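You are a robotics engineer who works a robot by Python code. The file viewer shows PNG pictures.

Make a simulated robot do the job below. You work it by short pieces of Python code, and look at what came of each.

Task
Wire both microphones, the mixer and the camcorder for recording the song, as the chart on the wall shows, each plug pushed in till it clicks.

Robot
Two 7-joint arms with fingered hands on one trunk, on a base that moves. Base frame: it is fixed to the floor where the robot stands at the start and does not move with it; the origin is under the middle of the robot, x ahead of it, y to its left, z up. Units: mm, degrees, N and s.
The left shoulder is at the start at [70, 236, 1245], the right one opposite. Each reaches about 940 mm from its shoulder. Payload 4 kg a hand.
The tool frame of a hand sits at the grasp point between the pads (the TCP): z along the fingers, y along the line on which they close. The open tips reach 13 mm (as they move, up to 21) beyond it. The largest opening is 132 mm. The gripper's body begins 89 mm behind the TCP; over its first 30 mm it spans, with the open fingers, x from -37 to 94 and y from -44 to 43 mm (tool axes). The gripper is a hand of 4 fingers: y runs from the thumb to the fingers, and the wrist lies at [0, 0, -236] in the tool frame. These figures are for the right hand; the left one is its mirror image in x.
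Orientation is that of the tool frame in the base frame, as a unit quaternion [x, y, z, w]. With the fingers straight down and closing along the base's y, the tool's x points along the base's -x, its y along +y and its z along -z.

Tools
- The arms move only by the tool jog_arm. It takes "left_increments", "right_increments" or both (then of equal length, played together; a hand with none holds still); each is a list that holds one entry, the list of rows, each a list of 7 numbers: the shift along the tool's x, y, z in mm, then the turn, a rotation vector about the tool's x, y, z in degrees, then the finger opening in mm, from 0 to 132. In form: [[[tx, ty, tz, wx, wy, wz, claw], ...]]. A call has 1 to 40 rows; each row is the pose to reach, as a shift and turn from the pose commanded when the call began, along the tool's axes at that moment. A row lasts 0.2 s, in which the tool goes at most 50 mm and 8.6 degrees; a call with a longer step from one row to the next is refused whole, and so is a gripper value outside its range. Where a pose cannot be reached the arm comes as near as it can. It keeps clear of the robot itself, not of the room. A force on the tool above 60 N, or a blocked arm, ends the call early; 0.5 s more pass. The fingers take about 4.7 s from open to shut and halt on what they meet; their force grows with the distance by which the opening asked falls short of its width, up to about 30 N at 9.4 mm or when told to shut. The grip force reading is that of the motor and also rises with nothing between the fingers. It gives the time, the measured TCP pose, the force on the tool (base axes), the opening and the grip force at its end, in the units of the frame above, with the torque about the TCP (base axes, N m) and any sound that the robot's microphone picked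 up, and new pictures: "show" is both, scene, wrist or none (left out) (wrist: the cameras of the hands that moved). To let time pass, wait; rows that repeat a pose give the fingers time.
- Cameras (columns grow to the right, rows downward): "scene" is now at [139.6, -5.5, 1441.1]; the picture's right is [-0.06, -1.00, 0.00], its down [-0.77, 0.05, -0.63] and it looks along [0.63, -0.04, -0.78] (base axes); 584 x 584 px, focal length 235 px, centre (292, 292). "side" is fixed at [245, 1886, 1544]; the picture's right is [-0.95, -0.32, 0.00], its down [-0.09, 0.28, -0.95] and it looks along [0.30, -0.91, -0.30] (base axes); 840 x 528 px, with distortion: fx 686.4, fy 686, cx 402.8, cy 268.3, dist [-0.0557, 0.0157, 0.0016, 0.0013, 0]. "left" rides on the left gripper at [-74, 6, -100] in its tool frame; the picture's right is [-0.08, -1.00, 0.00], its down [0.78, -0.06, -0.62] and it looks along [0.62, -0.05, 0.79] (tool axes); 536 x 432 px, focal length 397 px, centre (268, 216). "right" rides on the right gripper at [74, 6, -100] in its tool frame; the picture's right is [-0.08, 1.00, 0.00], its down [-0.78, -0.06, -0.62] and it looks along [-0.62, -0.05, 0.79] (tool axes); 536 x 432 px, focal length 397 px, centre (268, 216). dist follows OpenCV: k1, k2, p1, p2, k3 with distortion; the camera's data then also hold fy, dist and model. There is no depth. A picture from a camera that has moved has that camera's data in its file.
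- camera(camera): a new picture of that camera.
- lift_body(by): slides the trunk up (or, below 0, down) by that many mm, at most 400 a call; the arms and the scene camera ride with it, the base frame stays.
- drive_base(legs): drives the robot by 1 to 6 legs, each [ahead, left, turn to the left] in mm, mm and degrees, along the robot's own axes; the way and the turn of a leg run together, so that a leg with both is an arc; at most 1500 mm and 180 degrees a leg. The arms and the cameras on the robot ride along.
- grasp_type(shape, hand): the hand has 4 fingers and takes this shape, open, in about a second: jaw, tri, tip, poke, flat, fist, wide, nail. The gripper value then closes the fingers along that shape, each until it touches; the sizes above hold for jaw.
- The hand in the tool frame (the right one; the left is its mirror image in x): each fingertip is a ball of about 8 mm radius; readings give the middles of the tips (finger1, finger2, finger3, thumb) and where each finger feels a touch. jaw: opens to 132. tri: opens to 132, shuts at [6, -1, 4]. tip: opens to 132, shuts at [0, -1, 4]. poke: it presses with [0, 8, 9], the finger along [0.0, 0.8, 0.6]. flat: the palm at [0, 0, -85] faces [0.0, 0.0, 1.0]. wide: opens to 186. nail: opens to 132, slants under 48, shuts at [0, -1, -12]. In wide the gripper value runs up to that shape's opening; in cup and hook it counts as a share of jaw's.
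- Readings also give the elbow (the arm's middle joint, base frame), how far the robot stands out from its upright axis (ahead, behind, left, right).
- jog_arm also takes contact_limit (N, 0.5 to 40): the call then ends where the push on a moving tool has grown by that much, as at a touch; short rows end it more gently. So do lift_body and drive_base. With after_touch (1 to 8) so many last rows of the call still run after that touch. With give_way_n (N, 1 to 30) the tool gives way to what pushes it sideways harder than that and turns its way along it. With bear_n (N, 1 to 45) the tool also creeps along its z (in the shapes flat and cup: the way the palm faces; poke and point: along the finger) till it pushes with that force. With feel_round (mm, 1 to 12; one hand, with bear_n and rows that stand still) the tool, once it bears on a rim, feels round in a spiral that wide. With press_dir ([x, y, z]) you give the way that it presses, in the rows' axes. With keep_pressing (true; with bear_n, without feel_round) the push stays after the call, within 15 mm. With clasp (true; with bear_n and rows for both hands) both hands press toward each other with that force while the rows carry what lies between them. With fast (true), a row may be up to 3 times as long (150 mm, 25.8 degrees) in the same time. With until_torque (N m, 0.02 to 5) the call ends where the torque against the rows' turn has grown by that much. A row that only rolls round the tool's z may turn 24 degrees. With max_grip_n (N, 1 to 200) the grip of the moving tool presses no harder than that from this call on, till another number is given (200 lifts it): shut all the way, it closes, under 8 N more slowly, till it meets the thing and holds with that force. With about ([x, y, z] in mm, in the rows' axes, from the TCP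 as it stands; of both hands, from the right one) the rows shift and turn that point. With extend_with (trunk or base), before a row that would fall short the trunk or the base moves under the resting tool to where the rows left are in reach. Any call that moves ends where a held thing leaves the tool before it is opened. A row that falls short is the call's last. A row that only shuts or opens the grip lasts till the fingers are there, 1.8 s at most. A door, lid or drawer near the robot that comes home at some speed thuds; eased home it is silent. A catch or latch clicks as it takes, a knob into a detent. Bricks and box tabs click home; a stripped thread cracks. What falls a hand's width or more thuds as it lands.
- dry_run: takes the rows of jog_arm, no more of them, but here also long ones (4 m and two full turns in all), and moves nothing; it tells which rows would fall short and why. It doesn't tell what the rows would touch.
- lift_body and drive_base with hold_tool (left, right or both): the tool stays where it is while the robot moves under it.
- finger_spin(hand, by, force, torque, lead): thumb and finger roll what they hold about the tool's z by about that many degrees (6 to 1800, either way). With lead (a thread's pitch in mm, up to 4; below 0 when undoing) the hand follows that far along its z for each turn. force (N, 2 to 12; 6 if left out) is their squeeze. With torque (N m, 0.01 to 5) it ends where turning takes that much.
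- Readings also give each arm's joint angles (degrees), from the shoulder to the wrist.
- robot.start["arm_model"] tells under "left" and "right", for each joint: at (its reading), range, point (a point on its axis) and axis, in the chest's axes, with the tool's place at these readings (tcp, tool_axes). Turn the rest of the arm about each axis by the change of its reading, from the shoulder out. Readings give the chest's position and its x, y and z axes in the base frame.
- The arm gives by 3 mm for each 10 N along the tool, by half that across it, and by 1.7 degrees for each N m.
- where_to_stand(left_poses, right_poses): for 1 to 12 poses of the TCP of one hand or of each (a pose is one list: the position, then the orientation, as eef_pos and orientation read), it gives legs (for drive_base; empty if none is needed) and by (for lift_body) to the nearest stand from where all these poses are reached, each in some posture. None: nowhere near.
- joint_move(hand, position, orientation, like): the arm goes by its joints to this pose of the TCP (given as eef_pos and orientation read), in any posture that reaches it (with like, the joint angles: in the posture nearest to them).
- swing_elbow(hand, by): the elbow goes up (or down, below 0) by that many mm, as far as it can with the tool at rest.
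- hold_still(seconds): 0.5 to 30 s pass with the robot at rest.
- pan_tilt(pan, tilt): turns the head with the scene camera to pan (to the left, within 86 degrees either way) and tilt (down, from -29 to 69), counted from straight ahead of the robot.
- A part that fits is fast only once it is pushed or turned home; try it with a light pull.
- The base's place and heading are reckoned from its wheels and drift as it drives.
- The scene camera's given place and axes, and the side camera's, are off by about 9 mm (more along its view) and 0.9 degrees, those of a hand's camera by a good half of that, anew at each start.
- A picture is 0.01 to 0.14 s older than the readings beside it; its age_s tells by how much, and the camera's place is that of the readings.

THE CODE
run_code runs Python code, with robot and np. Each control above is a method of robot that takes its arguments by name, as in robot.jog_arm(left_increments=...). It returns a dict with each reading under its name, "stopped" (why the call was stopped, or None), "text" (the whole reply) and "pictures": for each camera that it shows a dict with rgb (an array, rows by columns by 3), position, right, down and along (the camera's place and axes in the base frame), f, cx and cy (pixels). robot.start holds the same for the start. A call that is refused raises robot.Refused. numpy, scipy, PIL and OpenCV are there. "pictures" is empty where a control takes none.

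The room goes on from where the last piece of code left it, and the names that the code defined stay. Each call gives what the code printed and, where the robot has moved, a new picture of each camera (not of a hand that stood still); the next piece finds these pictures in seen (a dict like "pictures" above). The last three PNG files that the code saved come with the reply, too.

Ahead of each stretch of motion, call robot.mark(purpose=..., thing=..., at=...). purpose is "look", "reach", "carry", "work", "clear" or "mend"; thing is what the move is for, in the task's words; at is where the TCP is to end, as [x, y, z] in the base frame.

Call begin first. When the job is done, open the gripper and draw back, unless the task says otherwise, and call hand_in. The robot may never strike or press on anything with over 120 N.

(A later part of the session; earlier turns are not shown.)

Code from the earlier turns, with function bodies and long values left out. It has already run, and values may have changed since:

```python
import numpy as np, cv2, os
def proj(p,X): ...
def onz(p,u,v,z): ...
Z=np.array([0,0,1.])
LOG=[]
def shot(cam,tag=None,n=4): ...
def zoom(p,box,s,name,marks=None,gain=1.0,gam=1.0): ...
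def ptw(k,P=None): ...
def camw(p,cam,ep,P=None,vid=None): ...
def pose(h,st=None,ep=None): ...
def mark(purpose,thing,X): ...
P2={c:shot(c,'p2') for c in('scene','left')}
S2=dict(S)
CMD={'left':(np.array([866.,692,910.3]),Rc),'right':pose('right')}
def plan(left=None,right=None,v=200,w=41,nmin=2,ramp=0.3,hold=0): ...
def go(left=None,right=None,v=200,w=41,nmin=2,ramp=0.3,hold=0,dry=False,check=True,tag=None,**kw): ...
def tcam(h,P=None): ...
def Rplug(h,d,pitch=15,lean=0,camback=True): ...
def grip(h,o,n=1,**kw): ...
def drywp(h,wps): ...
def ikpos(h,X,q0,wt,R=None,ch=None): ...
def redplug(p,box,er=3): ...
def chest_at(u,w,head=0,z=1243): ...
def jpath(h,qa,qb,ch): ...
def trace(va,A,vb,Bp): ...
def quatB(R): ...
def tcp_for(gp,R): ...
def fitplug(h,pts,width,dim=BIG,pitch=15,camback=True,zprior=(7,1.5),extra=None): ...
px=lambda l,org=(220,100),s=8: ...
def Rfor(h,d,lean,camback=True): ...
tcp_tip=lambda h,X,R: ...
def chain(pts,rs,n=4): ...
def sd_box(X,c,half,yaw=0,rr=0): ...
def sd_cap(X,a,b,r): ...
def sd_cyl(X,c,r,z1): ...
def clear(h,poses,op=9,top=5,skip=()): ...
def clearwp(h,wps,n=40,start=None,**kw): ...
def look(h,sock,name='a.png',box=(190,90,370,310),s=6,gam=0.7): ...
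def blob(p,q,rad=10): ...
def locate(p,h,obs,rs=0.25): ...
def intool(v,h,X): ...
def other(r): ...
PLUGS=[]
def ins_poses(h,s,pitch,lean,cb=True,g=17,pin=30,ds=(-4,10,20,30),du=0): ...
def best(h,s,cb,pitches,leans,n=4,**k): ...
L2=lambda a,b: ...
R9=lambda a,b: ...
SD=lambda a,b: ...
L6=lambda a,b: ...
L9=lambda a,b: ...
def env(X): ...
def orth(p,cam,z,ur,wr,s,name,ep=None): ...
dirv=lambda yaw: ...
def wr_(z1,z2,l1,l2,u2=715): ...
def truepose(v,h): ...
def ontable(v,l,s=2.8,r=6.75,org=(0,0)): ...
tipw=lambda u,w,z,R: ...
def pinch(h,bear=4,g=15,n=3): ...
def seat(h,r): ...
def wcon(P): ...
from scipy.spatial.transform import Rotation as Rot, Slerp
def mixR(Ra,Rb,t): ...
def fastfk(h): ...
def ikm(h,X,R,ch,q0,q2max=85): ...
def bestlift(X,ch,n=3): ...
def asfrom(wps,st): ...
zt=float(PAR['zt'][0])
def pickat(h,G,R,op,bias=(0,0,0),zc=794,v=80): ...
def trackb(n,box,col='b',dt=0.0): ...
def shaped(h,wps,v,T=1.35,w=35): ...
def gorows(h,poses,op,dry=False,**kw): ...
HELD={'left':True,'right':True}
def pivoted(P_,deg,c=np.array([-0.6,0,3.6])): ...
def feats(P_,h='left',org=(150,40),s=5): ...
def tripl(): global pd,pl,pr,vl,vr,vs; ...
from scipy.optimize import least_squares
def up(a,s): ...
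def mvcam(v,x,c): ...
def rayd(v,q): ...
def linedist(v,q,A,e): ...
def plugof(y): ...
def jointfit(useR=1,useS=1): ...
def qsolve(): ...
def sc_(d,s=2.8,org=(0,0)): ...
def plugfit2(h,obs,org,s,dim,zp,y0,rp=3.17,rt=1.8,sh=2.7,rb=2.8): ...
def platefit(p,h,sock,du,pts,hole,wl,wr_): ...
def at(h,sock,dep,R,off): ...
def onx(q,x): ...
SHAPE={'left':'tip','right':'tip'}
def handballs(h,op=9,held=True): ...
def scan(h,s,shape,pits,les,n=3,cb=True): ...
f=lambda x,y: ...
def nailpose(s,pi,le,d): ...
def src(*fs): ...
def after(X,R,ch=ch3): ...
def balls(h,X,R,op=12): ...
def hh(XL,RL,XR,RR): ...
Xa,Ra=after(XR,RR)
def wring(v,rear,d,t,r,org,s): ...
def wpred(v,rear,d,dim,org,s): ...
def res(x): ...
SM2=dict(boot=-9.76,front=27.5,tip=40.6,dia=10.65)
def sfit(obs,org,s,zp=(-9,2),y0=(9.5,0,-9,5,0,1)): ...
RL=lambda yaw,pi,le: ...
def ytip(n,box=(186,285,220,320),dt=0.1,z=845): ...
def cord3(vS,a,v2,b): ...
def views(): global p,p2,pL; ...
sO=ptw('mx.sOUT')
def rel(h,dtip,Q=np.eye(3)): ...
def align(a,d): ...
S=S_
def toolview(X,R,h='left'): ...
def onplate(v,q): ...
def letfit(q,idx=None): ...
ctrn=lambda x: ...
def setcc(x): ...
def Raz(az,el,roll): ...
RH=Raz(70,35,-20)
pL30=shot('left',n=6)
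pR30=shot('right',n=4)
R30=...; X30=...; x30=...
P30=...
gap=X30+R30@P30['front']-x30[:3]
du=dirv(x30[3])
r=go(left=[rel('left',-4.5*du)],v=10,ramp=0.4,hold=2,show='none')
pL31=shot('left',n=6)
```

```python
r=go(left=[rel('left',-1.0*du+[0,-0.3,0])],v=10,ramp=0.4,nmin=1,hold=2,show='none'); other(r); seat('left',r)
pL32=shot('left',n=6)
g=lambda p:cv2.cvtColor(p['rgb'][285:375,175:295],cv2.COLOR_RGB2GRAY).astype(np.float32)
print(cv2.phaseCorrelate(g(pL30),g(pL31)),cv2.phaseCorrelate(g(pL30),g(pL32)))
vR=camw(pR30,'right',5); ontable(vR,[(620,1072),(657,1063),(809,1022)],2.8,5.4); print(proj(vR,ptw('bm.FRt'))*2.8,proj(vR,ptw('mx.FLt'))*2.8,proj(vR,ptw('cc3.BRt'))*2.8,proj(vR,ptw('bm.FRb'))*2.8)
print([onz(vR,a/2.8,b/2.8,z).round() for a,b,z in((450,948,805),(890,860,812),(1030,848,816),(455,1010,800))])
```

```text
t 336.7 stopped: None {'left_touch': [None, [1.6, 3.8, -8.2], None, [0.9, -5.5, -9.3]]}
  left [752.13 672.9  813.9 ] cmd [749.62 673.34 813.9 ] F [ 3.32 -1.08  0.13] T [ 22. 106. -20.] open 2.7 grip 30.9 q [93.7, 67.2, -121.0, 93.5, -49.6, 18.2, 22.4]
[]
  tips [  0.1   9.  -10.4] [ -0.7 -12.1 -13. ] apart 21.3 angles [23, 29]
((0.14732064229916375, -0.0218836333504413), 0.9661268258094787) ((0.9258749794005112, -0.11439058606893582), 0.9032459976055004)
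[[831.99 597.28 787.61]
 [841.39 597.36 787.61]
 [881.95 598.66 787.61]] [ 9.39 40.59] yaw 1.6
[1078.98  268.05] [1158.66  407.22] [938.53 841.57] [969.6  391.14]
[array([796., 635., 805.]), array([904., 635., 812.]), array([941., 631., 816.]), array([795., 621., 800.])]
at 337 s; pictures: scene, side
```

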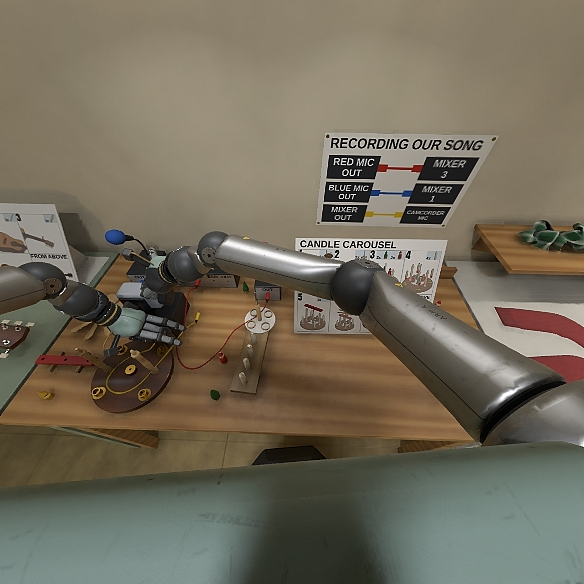

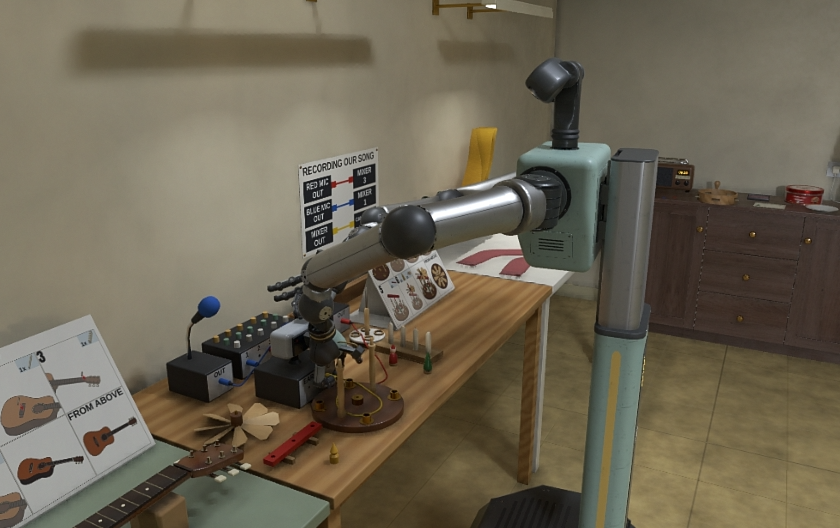

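```python
D_={}
for tag,cam,p_,st in LOG:
    for h in('left','right'):
        if st[h+'_grasp_force']<1: D_[(st[h+'_shape'],round(st[h+'_gripper_width']),h)]=(st[h+'_fingertips'][1][1:],st[h+'_fingertips'][3][1:])
for k in sorted(D_): print(k,D_[k])
c=tcam('left')
for nm,q,x_ in(('DIP132',(489,234),-11),('up132',(517,329),-12.5),('DIP17',(403,237),-11),('up17',(516,323),-12.5)): print(nm,onx(q,x_))
print(S2['left_gripper_width']); zoom(P2['left'],(0,0,536,432),2,'a.png',gam=0.7)
```

```text
('jaw', 81, 'left') ([48.3, 6.3], [-52.1, 4.2])
('jaw', 92, 'left') ([54.4, 4.7], [-54.9, 2.8])
('jaw', 132, 'left') ([74.1, 4.6], [-76.3, 4.2])
('jaw', 132, 'right') ([73.8, 4.6], [-75.0, 3.8])
('nail', 17, 'left') ([17.0, -11.1], [-17.3, -13.0])
('nail', 19, 'left') ([17.0, -11.1], [-19.4, -12.1])
('nail', 29, 'right') ([23.0, -10.9], [-24.0, -12.8])
('nail', 132, 'right') ([73.8, 4.6], [-75.3, 4.5])
('tip', 0, 'left') ([4.8, 6.1], [-11.1, 4.2])
('tip', 18, 'right') ([16.7, 4.1], [-17.5, 2.5])
('tip', 19, 'left') ([17.7, 5.0], [-18.4, 3.7])
('tip', 19, 'right') ([17.2, 5.4], [-18.0, 3.2])
('tip', 20, 'left') ([18.2, 4.7], [-19.1, 4.3])
('tip', 21, 'left') ([17.6, 5.0], [-19.7, 3.5])
('tip', 21, 'right') ([18.0, 5.3], [-20.2, 3.7])
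('tip', 22, 'right') ([19.0, 6.0], [-20.6, 3.9])
('tip', 23, 'right') ([19.6, 4.9], [-20.9, 2.6])
('tip', 64, 'left') ([39.1, 5.2], [-41.8, 3.6])
DIP132 [-11.   -62.22 -14.13]
up132 [-12.5  -52.51 -47.87]
DIP17 [-11.   -36.36 -18.06]
up17 [-12.5  -53.09 -46.29]
91.6
at 337 s; pictures: a.png
```

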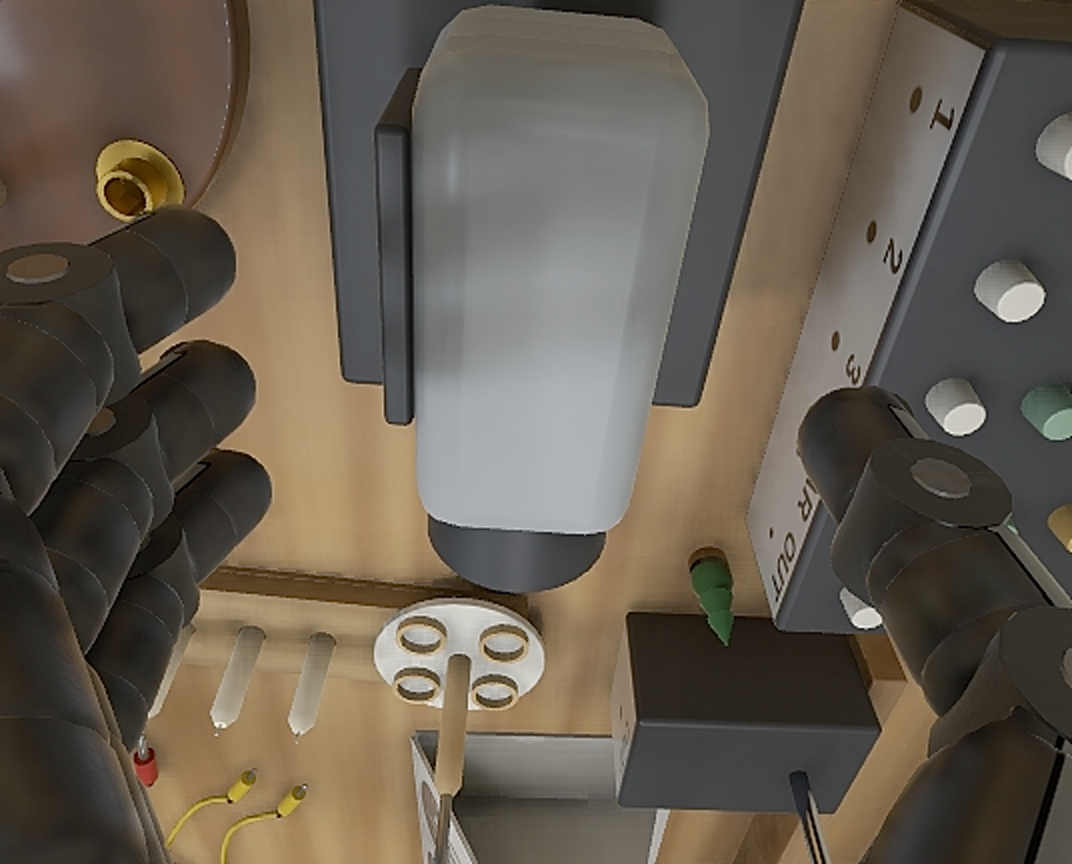

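```python
_hb3=handballs
def handballs(h,op=9,held=True):
    B=_hb3(h,min(op,48) if SHAPE[h]=='nail' else op,held)
    if SHAPE[h]=='nail' and op>48:
        B=[b for b in B if b[0] not in('finger','thumb')]; f=min(1,(op-48)/20); t=(op-48)/84
        for n,P,Rr in(('thumb',[(-op/2-10,-12.8+17*f),(-52-10*t**0.6,-20+5*f),(-64+11*t**3,-50),(-22,-95)],[9,11,12.5,11]),('finger',[(op/2+8,-11+16*f),(52+10*t**0.6,-20+5*f),(58-8*t**3,-48),(22,-95)],[8,9.5,10.5,10])):
            for i in range(3):
                for s in np.linspace(0,1,4): B.append((n,np.r_[0,(1-s)*np.array(P[i])+s*np.array(P[i+1])],(1-s)*Rr[i]+s*Rr[i+1]))
    return B
HELD['left']=False; PLUGS=PLUGS[:4]+['cc3.sMIC']
Xc,Rc_=CMD['left']; Xo=np.array([751.6,673.3,813.9]); RA2=Rplug('left',dirv(0),5,3)
w1=[(Xo+[-3,5,15],Rc_,18),(np.array([741,674,885.]),RL(0,6,20),56),(np.array([748,600,892.]),RL(0,5,12),56)]
w2=[(np.array([795,548,878.]),RL(0,5,5),108),(np.array([849,547,835.]),RA2,108)]
print(clear('left',[(Xo,Rc_)],op=18,top=4)); print(clearwp('left',w1,start=(Xo+[-3,5,15],Rc_),op=56,top=4)); print(clearwp('left',w2,start=w1[-1][:2],op=108,top=4))
wR=[(np.array([830,610,1030.]),RH,0),(np.array([790,380,1085.]),mixR(RH,Ra,0.25),0),(np.array([760,150,1085.]),mixR(RH,Ra,0.5),20)]
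print(clearwp('right',wR,op=2,top=4),drywp('right',wR),drywp('left',w1+w2))
a=plan(left=w1,right=wR,v=200); A1=np.array(a['left_increments'][0]); A2=np.array(a['right_increments'][0])
ap=lambda h,l:(CMD[h][0]+CMD[h][1]@l[:3],CMD[h][1]@Rot.from_rotvec(l[3:6],degrees=True).as_matrix())
print(len(A1),[round(hh(*ap('left',a_),*ap('right',b_))) for a_,b_ in zip(A1,A2)],A1[:,6])
```

```text
[(3.0, 'plug cc3.sMIC', 'finger', 0), (7.8, 'cambody', 'palm', 0), (8.7, 'carousel', 'thumb', 0), (12.0, 'cc', 'thumb', 0)]
[(10.8, 'cambody', 'palm', 0), (12.2, 'carousel', 'thumb', 0), (14.8, 'cc', 'thumb', 0), (24.2, 'plug cc3.sMIC', 'thumb', 0)]
[(13.1, 'lens', 'thumb', 31), (13.9, 'cc', 'thumb', 9), (32.5, 'cambody', 'thumb', 26), (36.3, 'table', 'thumb', 39)]
[(12.8, 'cambody', 'thumb', 0), (28.3, 'lens', 'thumb', 0), (89.6, 'rmball', 'side-1', 22), (104.7, 'cc', 'thumb', 0)] ['every row is in reach'] ['left hand would fall short: row 27, 28, 29, 30, 31, 32, 33, 34, 35, 36, 37, 38, 39, 40 (row 27: the arm would meet the other arm; short by 10.0 mm and 1.0 degrees; the last pose is in reach with the trunk moved by 150.0 mm; with extend_with the robot looks for a place from which the rows are in reach)']
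18 [51, 62, 77, 97, 122, 145, 168, 192, 217, 240, 263, 288, 313, 337, 355, 369, 378, 381] [18. 18. 18. 56. 56. 56. 56. 56. 56. 56. 56. 56. 56. 56. 56. 56. 56. 56.]
at 337 s; pictures: scene, side
```

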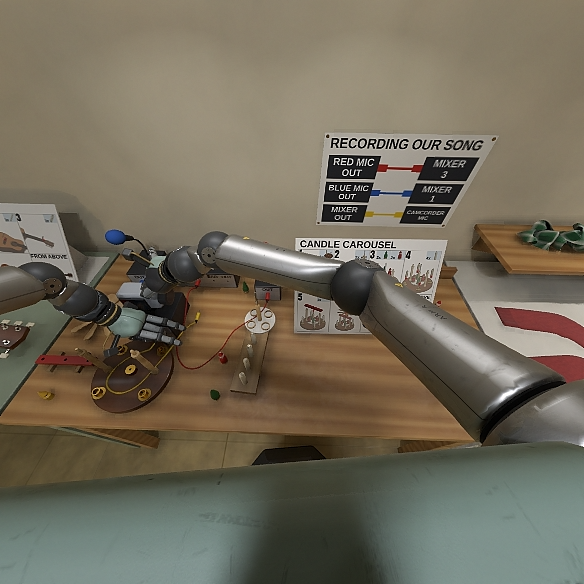

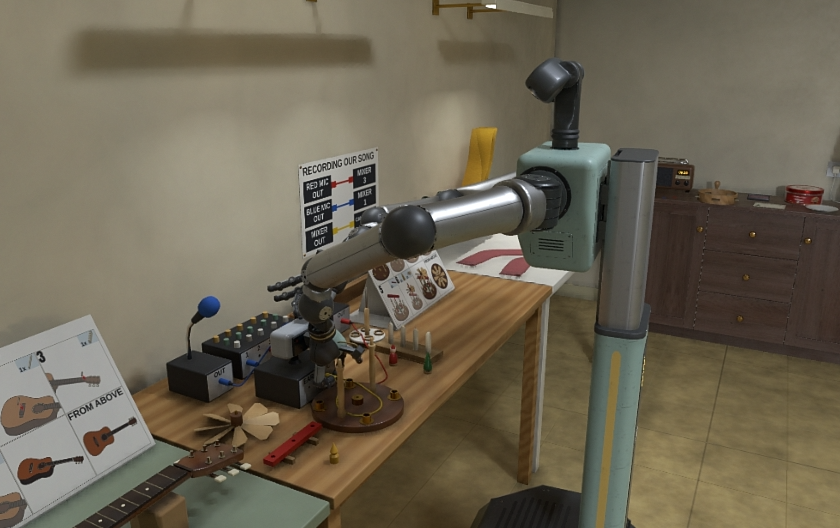

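```python
mark('clear','yellow lead',w1[-1][0])
r=go(left=[(Xo,Rc_,18)],v=20,nmin=4,show='none'); other(r); print(r['left_fingertips'],r.get('left_touch'))
if r['left_grasp_force']<1 and r['left_gripper_width']>14:
    r=go(left=w1,right=wR,v=200,show='none'); other(r); print(r['left_fingertips'])
    views()
```

```text
t 339.3 stopped: None {}
  left [753.49 675.24 815.8 ] cmd [751.6 673.3 813.9] F [-0.39 -0.07  1.  ] T [ -5. -31.  20.] open 18.6 grip 0.1 q [93.6, 66.9, -120.9, 93.2, -49.7, 18.3, 22.5]
[]
[[-22.5, 101.6, -12.0], [0.0, 17.1, -10.8], [22.2, 102.5, -12.2], [0.2, -18.3, -12.3]] None
t 344.1 stopped: None {}
  left [748.67 600.79 891.3 ] cmd [748. 600. 892.] F [ 0.13  0.43 -0.3 ] T [-21.   6. -50.] open 55.0 grip 0.1 q [103.9, 63.7, -117.3, 111.7, -62.1, 5.9, 41.7]
  right [ 760.86  151.35 1084.4 ] cmd [ 760.  150. 1085.] F [-0.2  -0.04  0.9 ] T [-18. -13. -20.] open 20.0 grip 0.1 q [76.6, 69.7, -56.6, 131.5, -68.2, 15.3, 132.9]
[]
[[-22.5, 101.6, -12.0], [-0.4, 35.7, -5.5], [22.2, 102.5, -12.2], [-0.1, -36.9, -7.7]]
at 344 s; pictures: scene, right, left, side, a.png, b.png, c.png
```

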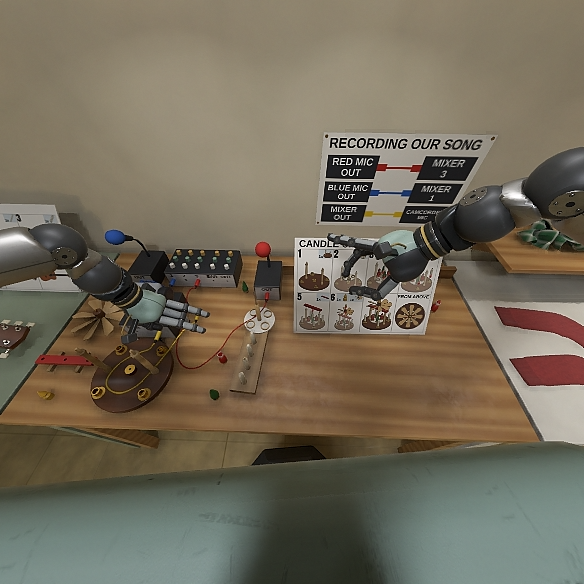

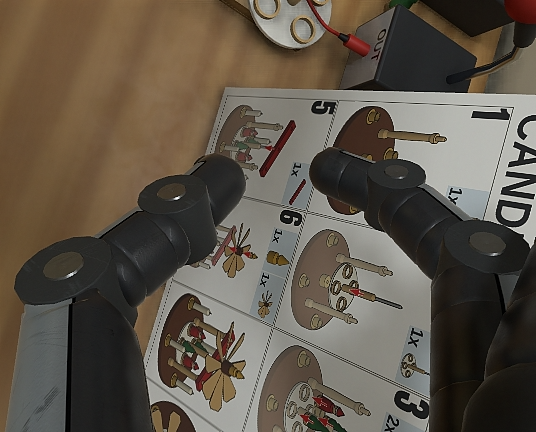

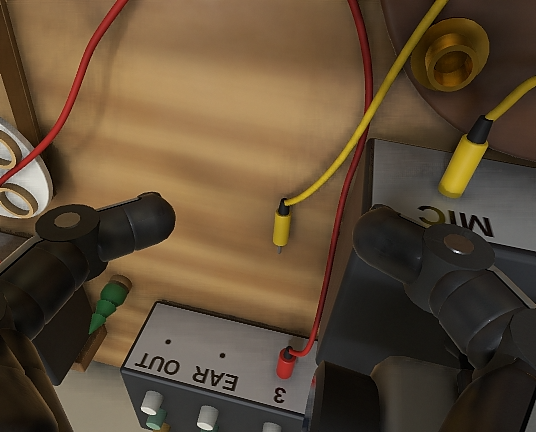

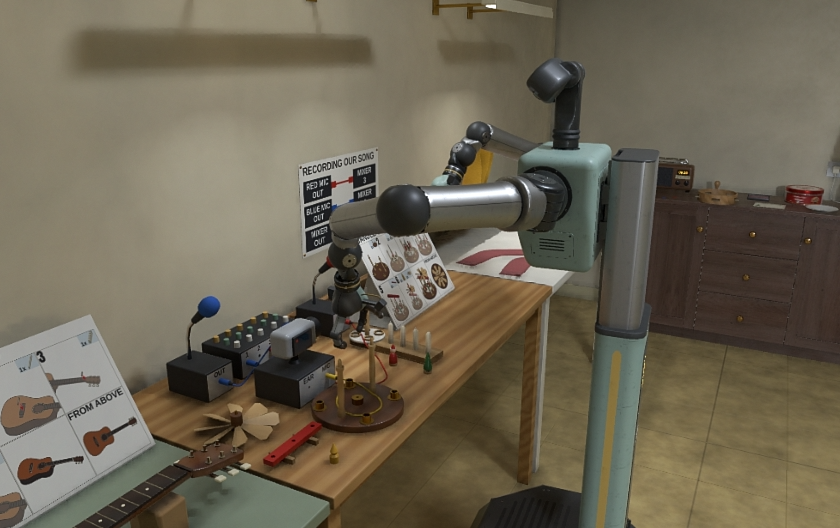

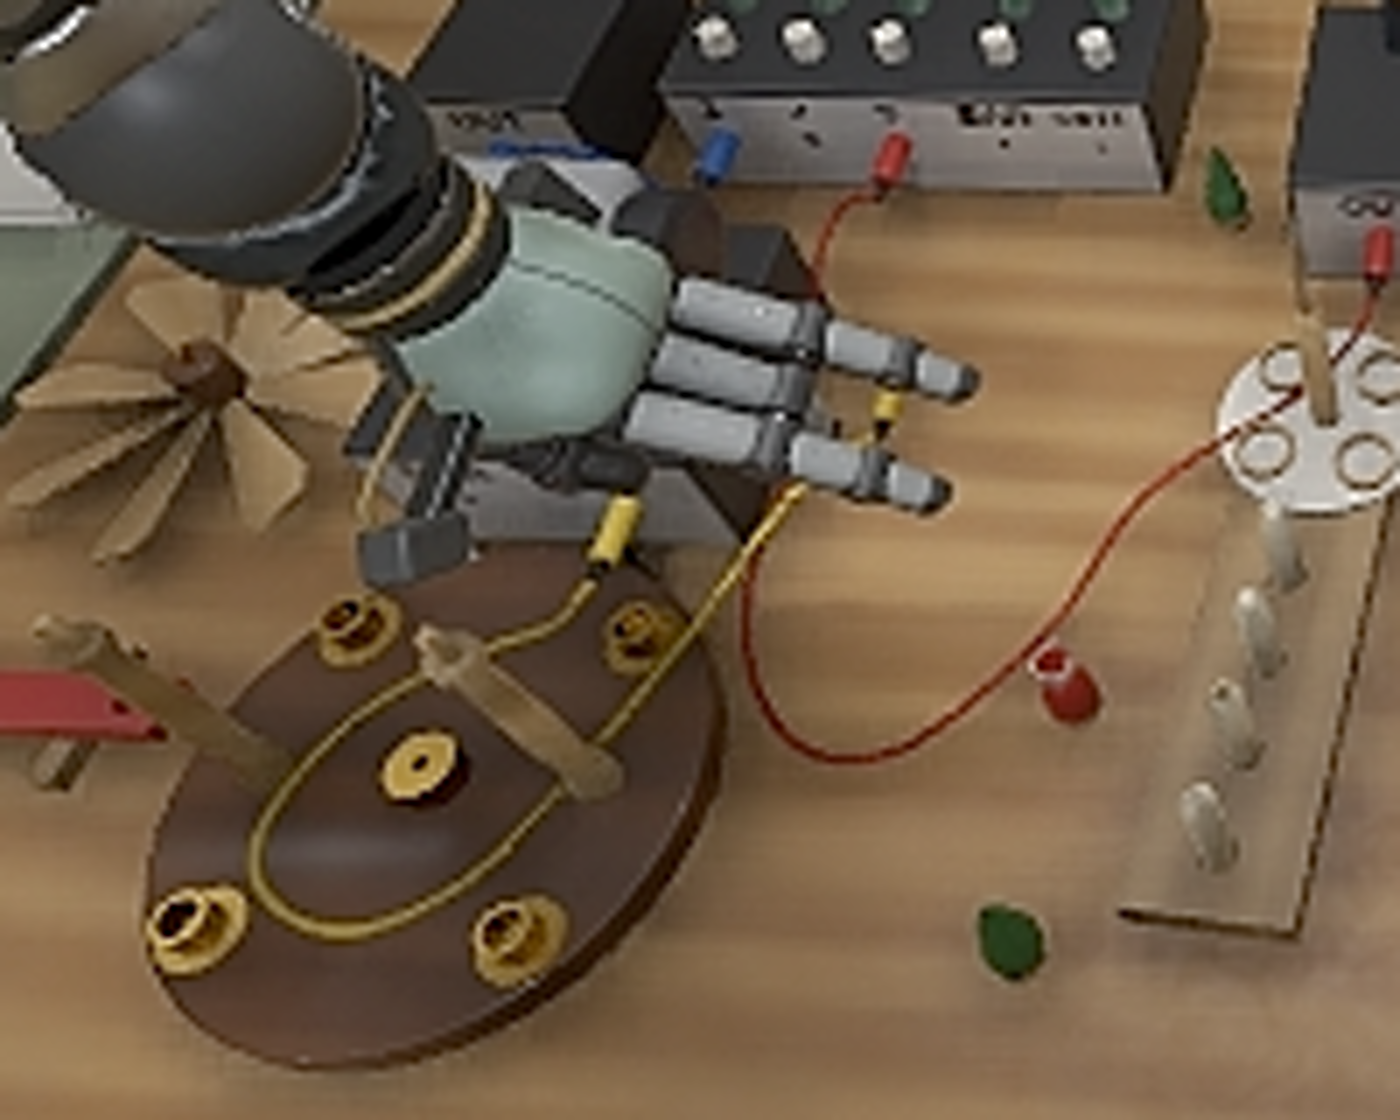

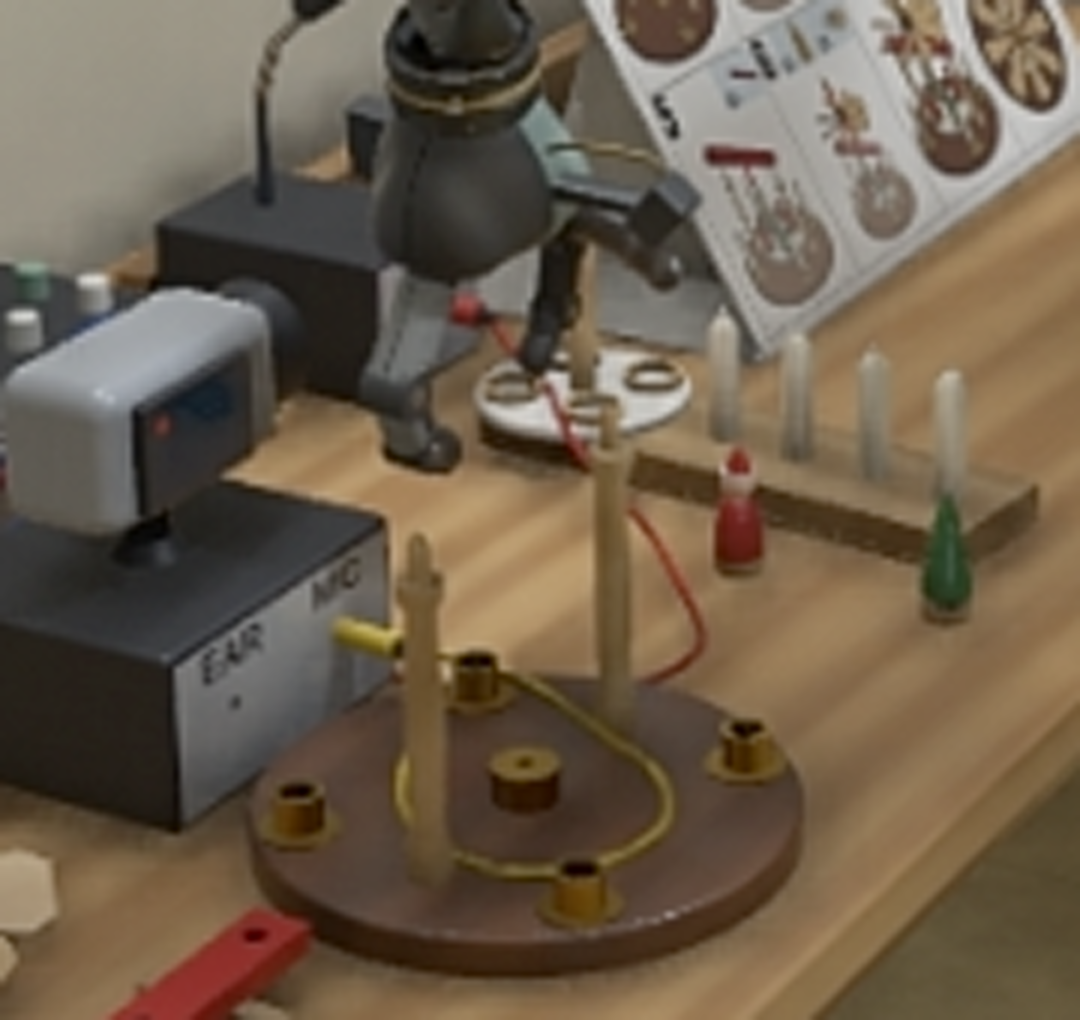

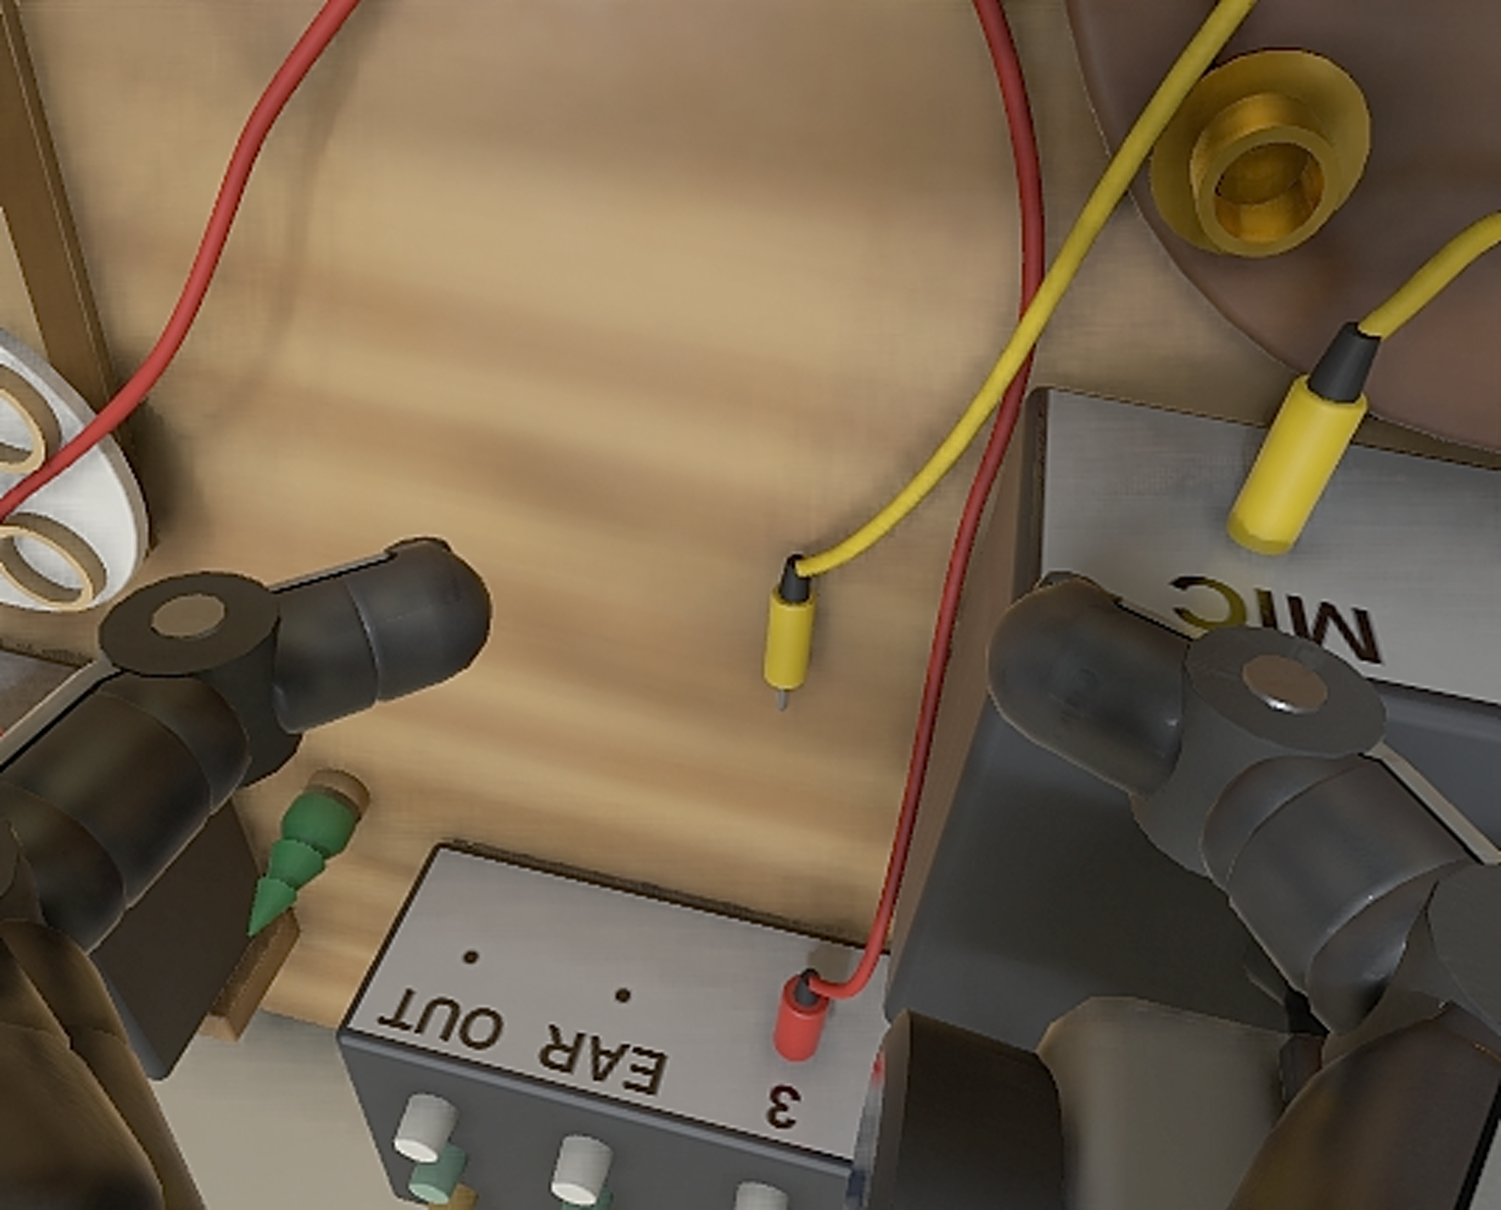

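```python
pL33=pL; v=camw(pL33,'left',5); ontable(v,[(797,561),(793,598),(782,708)],2.8,5.4)
print(proj(v,sO)*2.8,proj(v,ptw('mx.sEAR'))*2.8,proj(v,ptw('cc3.FRb'))*2.8,proj(v,ptw('tree2'))*2.8); print(onz(v,1036/2.8,385/2.8,zt))
c=tcam('left'); print(onx((1285/2.8,683/2.8),-11))
mark('reach','yellow lead',[850,550,779])
w2=[(np.array([795,548,878.]),RL(0,5,5),108),(np.array([849,547,825.]),RA2,108)]
r=go(left=w2,v=90,show='none'); other(r); print(r['left_fingertips'])
pL34=shot('left'); zoom(pL34,(0,0,536,432),2.8,'c.png',gam=0.7)
p=shot('scene',n=3); zoom(p,(140,260,290,370),9,'a.png',gam=0.7)
```

```text
[[827.35 596.44 787.61]
 [838.99 596.74 787.61]
 [878.16 597.99 787.61]] [11.65 39.19] yaw 1.8
[467.66 952.2 ] [619.87 990.49] [1031.6   379.97] [247.28 930.45]
[774.27 638.3  782.15]
[-11.   -51.46 -19.38]
t 346.7 stopped: None {}
  left [849.84 547.53 825.6 ] cmd [849. 547. 825.] F [ 1.02 -0.02  0.1 ] T [-28. -15. -10.] open 106.9 grip 0.0 q [94.5, 37.9, -117.9, 89.6, -59.1, 2.1, 46.1]
[]
[[-22.5, 101.6, -12.0], [0.3, 61.2, 5.1], [23.4, 103.5, -11.8], [0.2, -62.8, 3.5]]
at 347 s; pictures: scene, left, side, c.png, a.png
```

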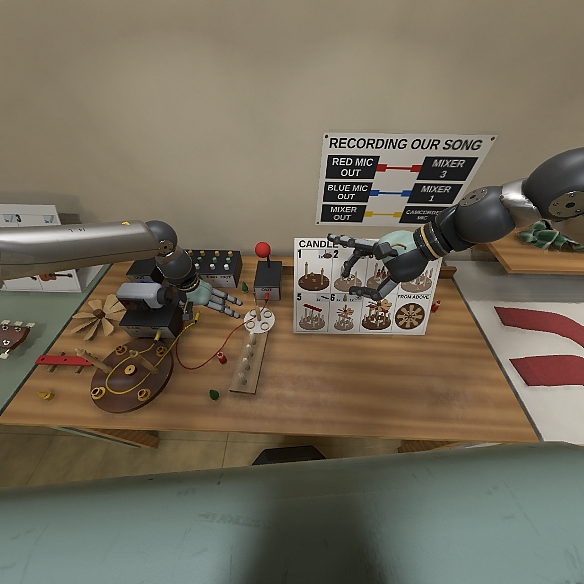

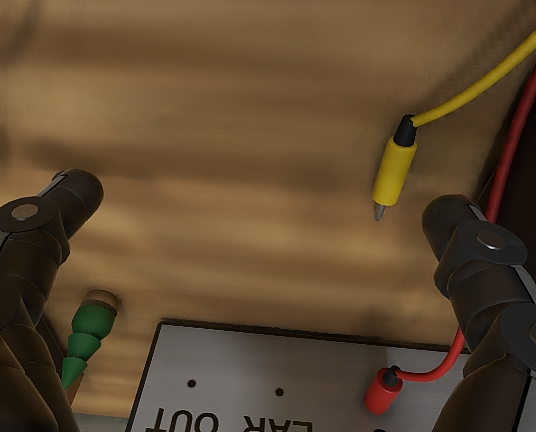

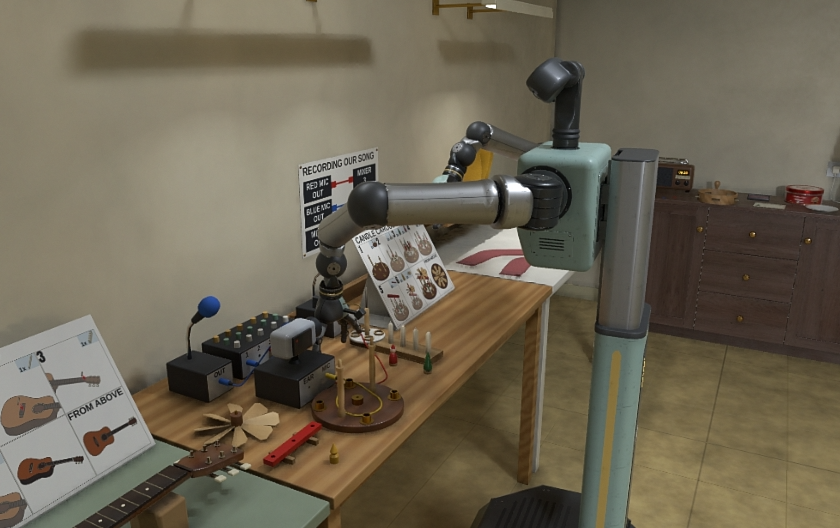

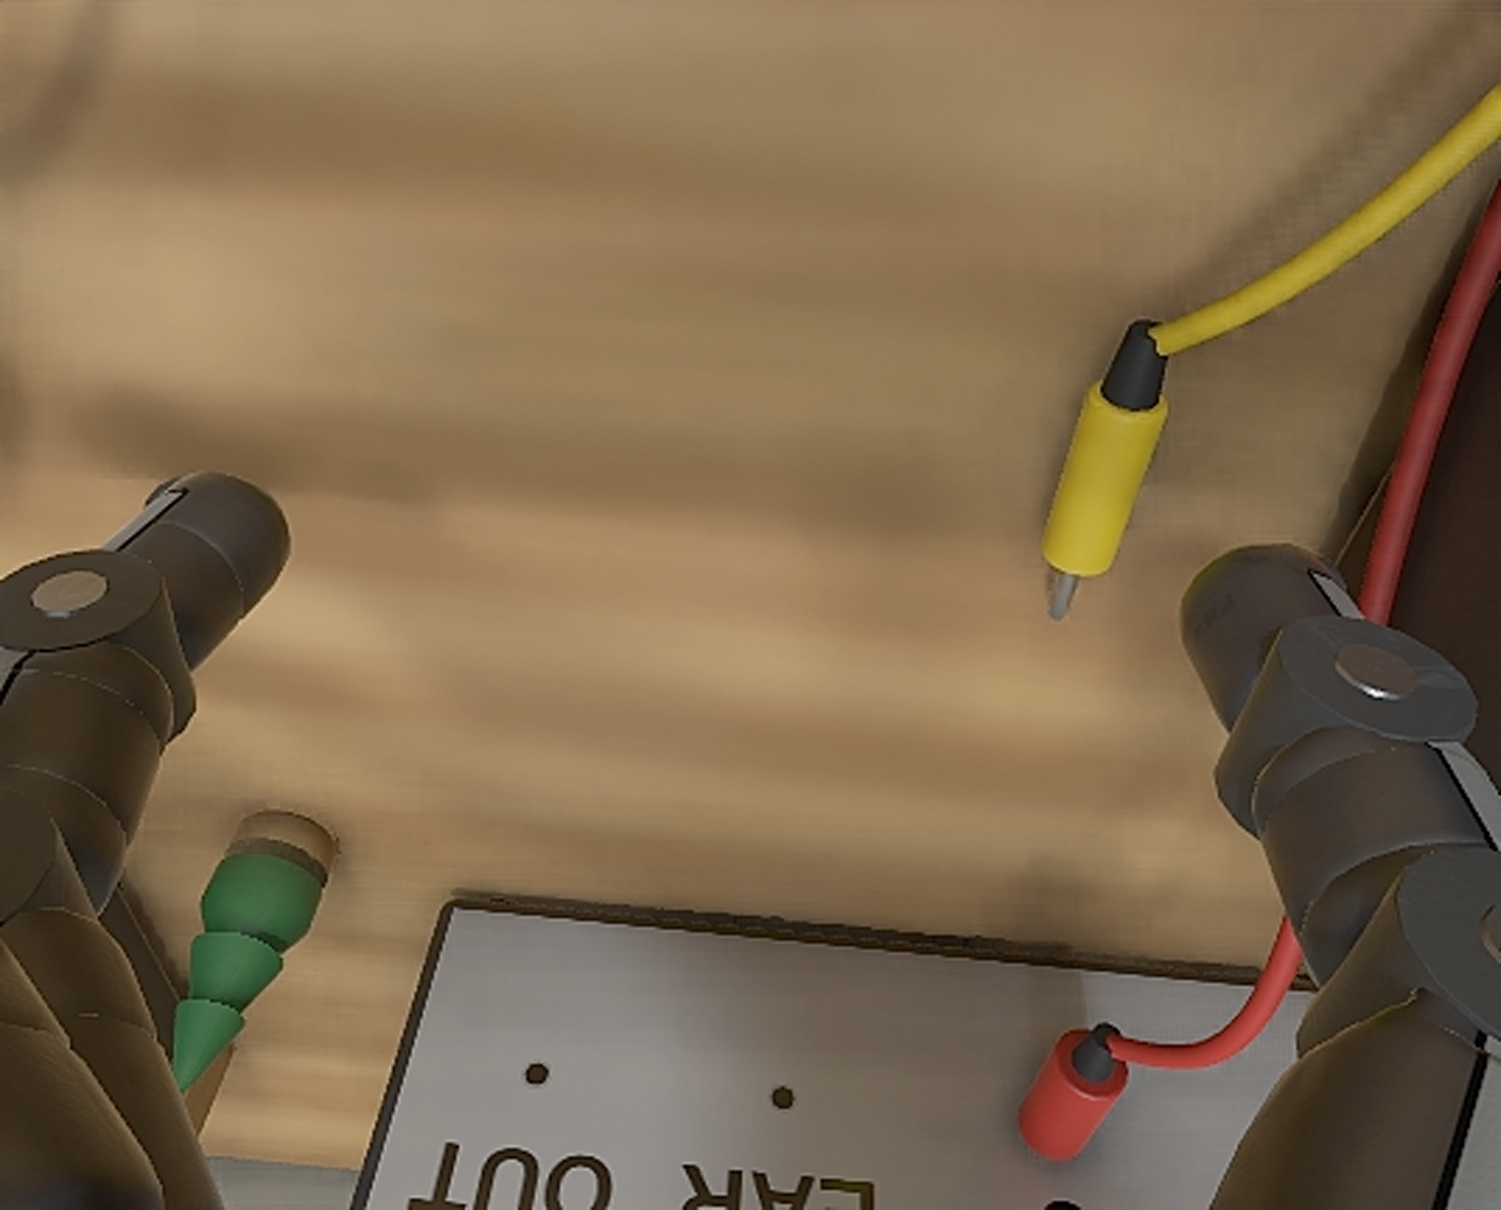

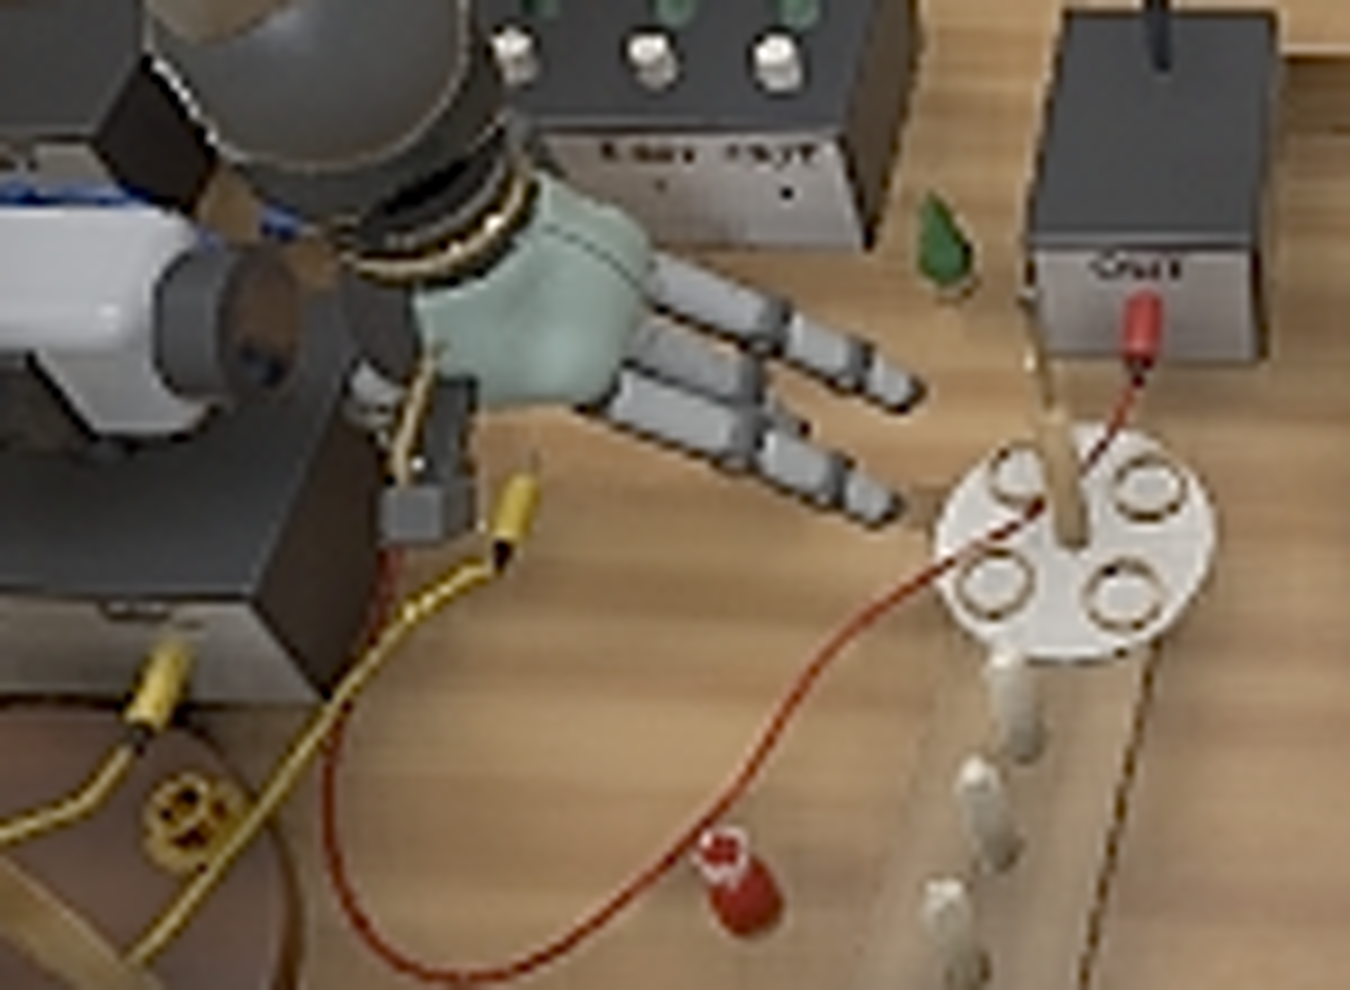

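```python
v=camw(pL34,'left',5); v33=camw(pL33,'left',5)
def tablefit(v,ob,org,s,x0):
    def res(x):
        d=np.cos(np.radians(x[4]))*dirv(x[2])-np.sin(np.radians(x[4]))*Z
        p=wpred(v,np.array([x[0],x[1],zt+5.35+x[3]]),d,SM2,np.array(org,float),s); return [(p[k]-q)/s/0.4 for k,q in ob.items()]+[x[3]/0.7,x[4]/1.0]
    o=least_squares(res,list(x0)+[0.01,0.01]); print('rear,yaw,dz,pitch',o.x,o.fun.round(1)); return o.x
xa=tablefit(v,{'bootTop':319,'rearL':1087,'rearR':1169,'rearY':401,'frontBot':576,'frontL':1042,'frontR':1115,'tipBot':621,'tipX':1059},(0,0),2.8,(840,597,2))
Xm,Rm=pose('left'); print('thumb',Xm+Rm@S['left_fingertips'][3],'finger',Xm+Rm@S['left_fingertips'][1],'upper knuckle',Xm+Rm@(onx((1535/2.8,935/2.8),-12.5)*[0,1,1]),'DIP',Xm+Rm@(onx((1376/2.8,670/2.8),-11)*[0,1,1]))
print(cord3(v,px([(1490,235),(1440,360),(1400,500),(1376,610),(1290,930)],(0,0),2.8),v33,px([(1018,380),(985,480),(950,600),(925,740),(905,850),(880,930),(860,980)],(0,0),2.8)).round())
print(proj(v,sO)*2.8,proj(v,ptw('mx.sEAR'))*2.8,onz(v,1360/2.8,520/2.8,zt))
```

```text
rear,yaw,dz,pitch [837.29 594.88   1.74   0.13  -0.01] [ 0.1  0.5 -0.3 -0.4  0.5  0.2 -0.8 -0.2  0.5  0.2 -0. ]
thumb [850.66 610.07 818.93] finger [850.29 486.15 823.68] upper knuckle [845.85 608.87 871.02] DIP [848.7  610.18 838.78]
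[[814. 634. 781.   0.]
 [828. 633. 786.   0.]
 [846. 634. 793.   0.]
 [860. 635. 799.   0.]
 [907. 635. 822.   0.]]
[ 530.9  1072.62] [ 777.57 1096.74] [857.42 636.93 782.15]
at 347 s; pictures: none, as the robot has not moved
```

```python
bias=CMD['left'][0]-Xm
XK=np.array([845,550.5,800.])+bias
r=go(left=[(XK+[0,0,14],RA2,108),(XK,RA2,108)],v=25,contact_limit=4,show='none'); other(r)
if r['stopped'] is None:
    r=grip('left',78); other(r); print(r.get('left_touch'))
pL35=shot('left'); zoom(pL35,(236,100,536,340),5,'c.png',gam=0.65)
```

```text
t 348.6 stopped: None {}
  left [845.33 549.86 800.6 ] cmd [844.16 549.97 799.4 ] F [ 0.61  0.01 -0.3 ] T [  2. -10. -40.] open 106.9 grip 0.0 q [91.7, 37.9, -118.3, 88.5, -56.8, 0.4, 45.0]
[]
t 350.1 stopped: None {}
  left [845.37 549.56 800.7 ] cmd [844.16 549.97 799.4 ] F [-0.11  0.05  0.08] T [ -8. -12.   0.] open 72.3 grip 0.1 q [91.7, 37.9, -118.3, 88.5, -56.8, 0.4, 45.0]
  tips [0.3, 43.0, 6.0] [0.0, -45.1, 3.6]
[]
None
at 350 s; pictures: scene, left, side, c.png
```

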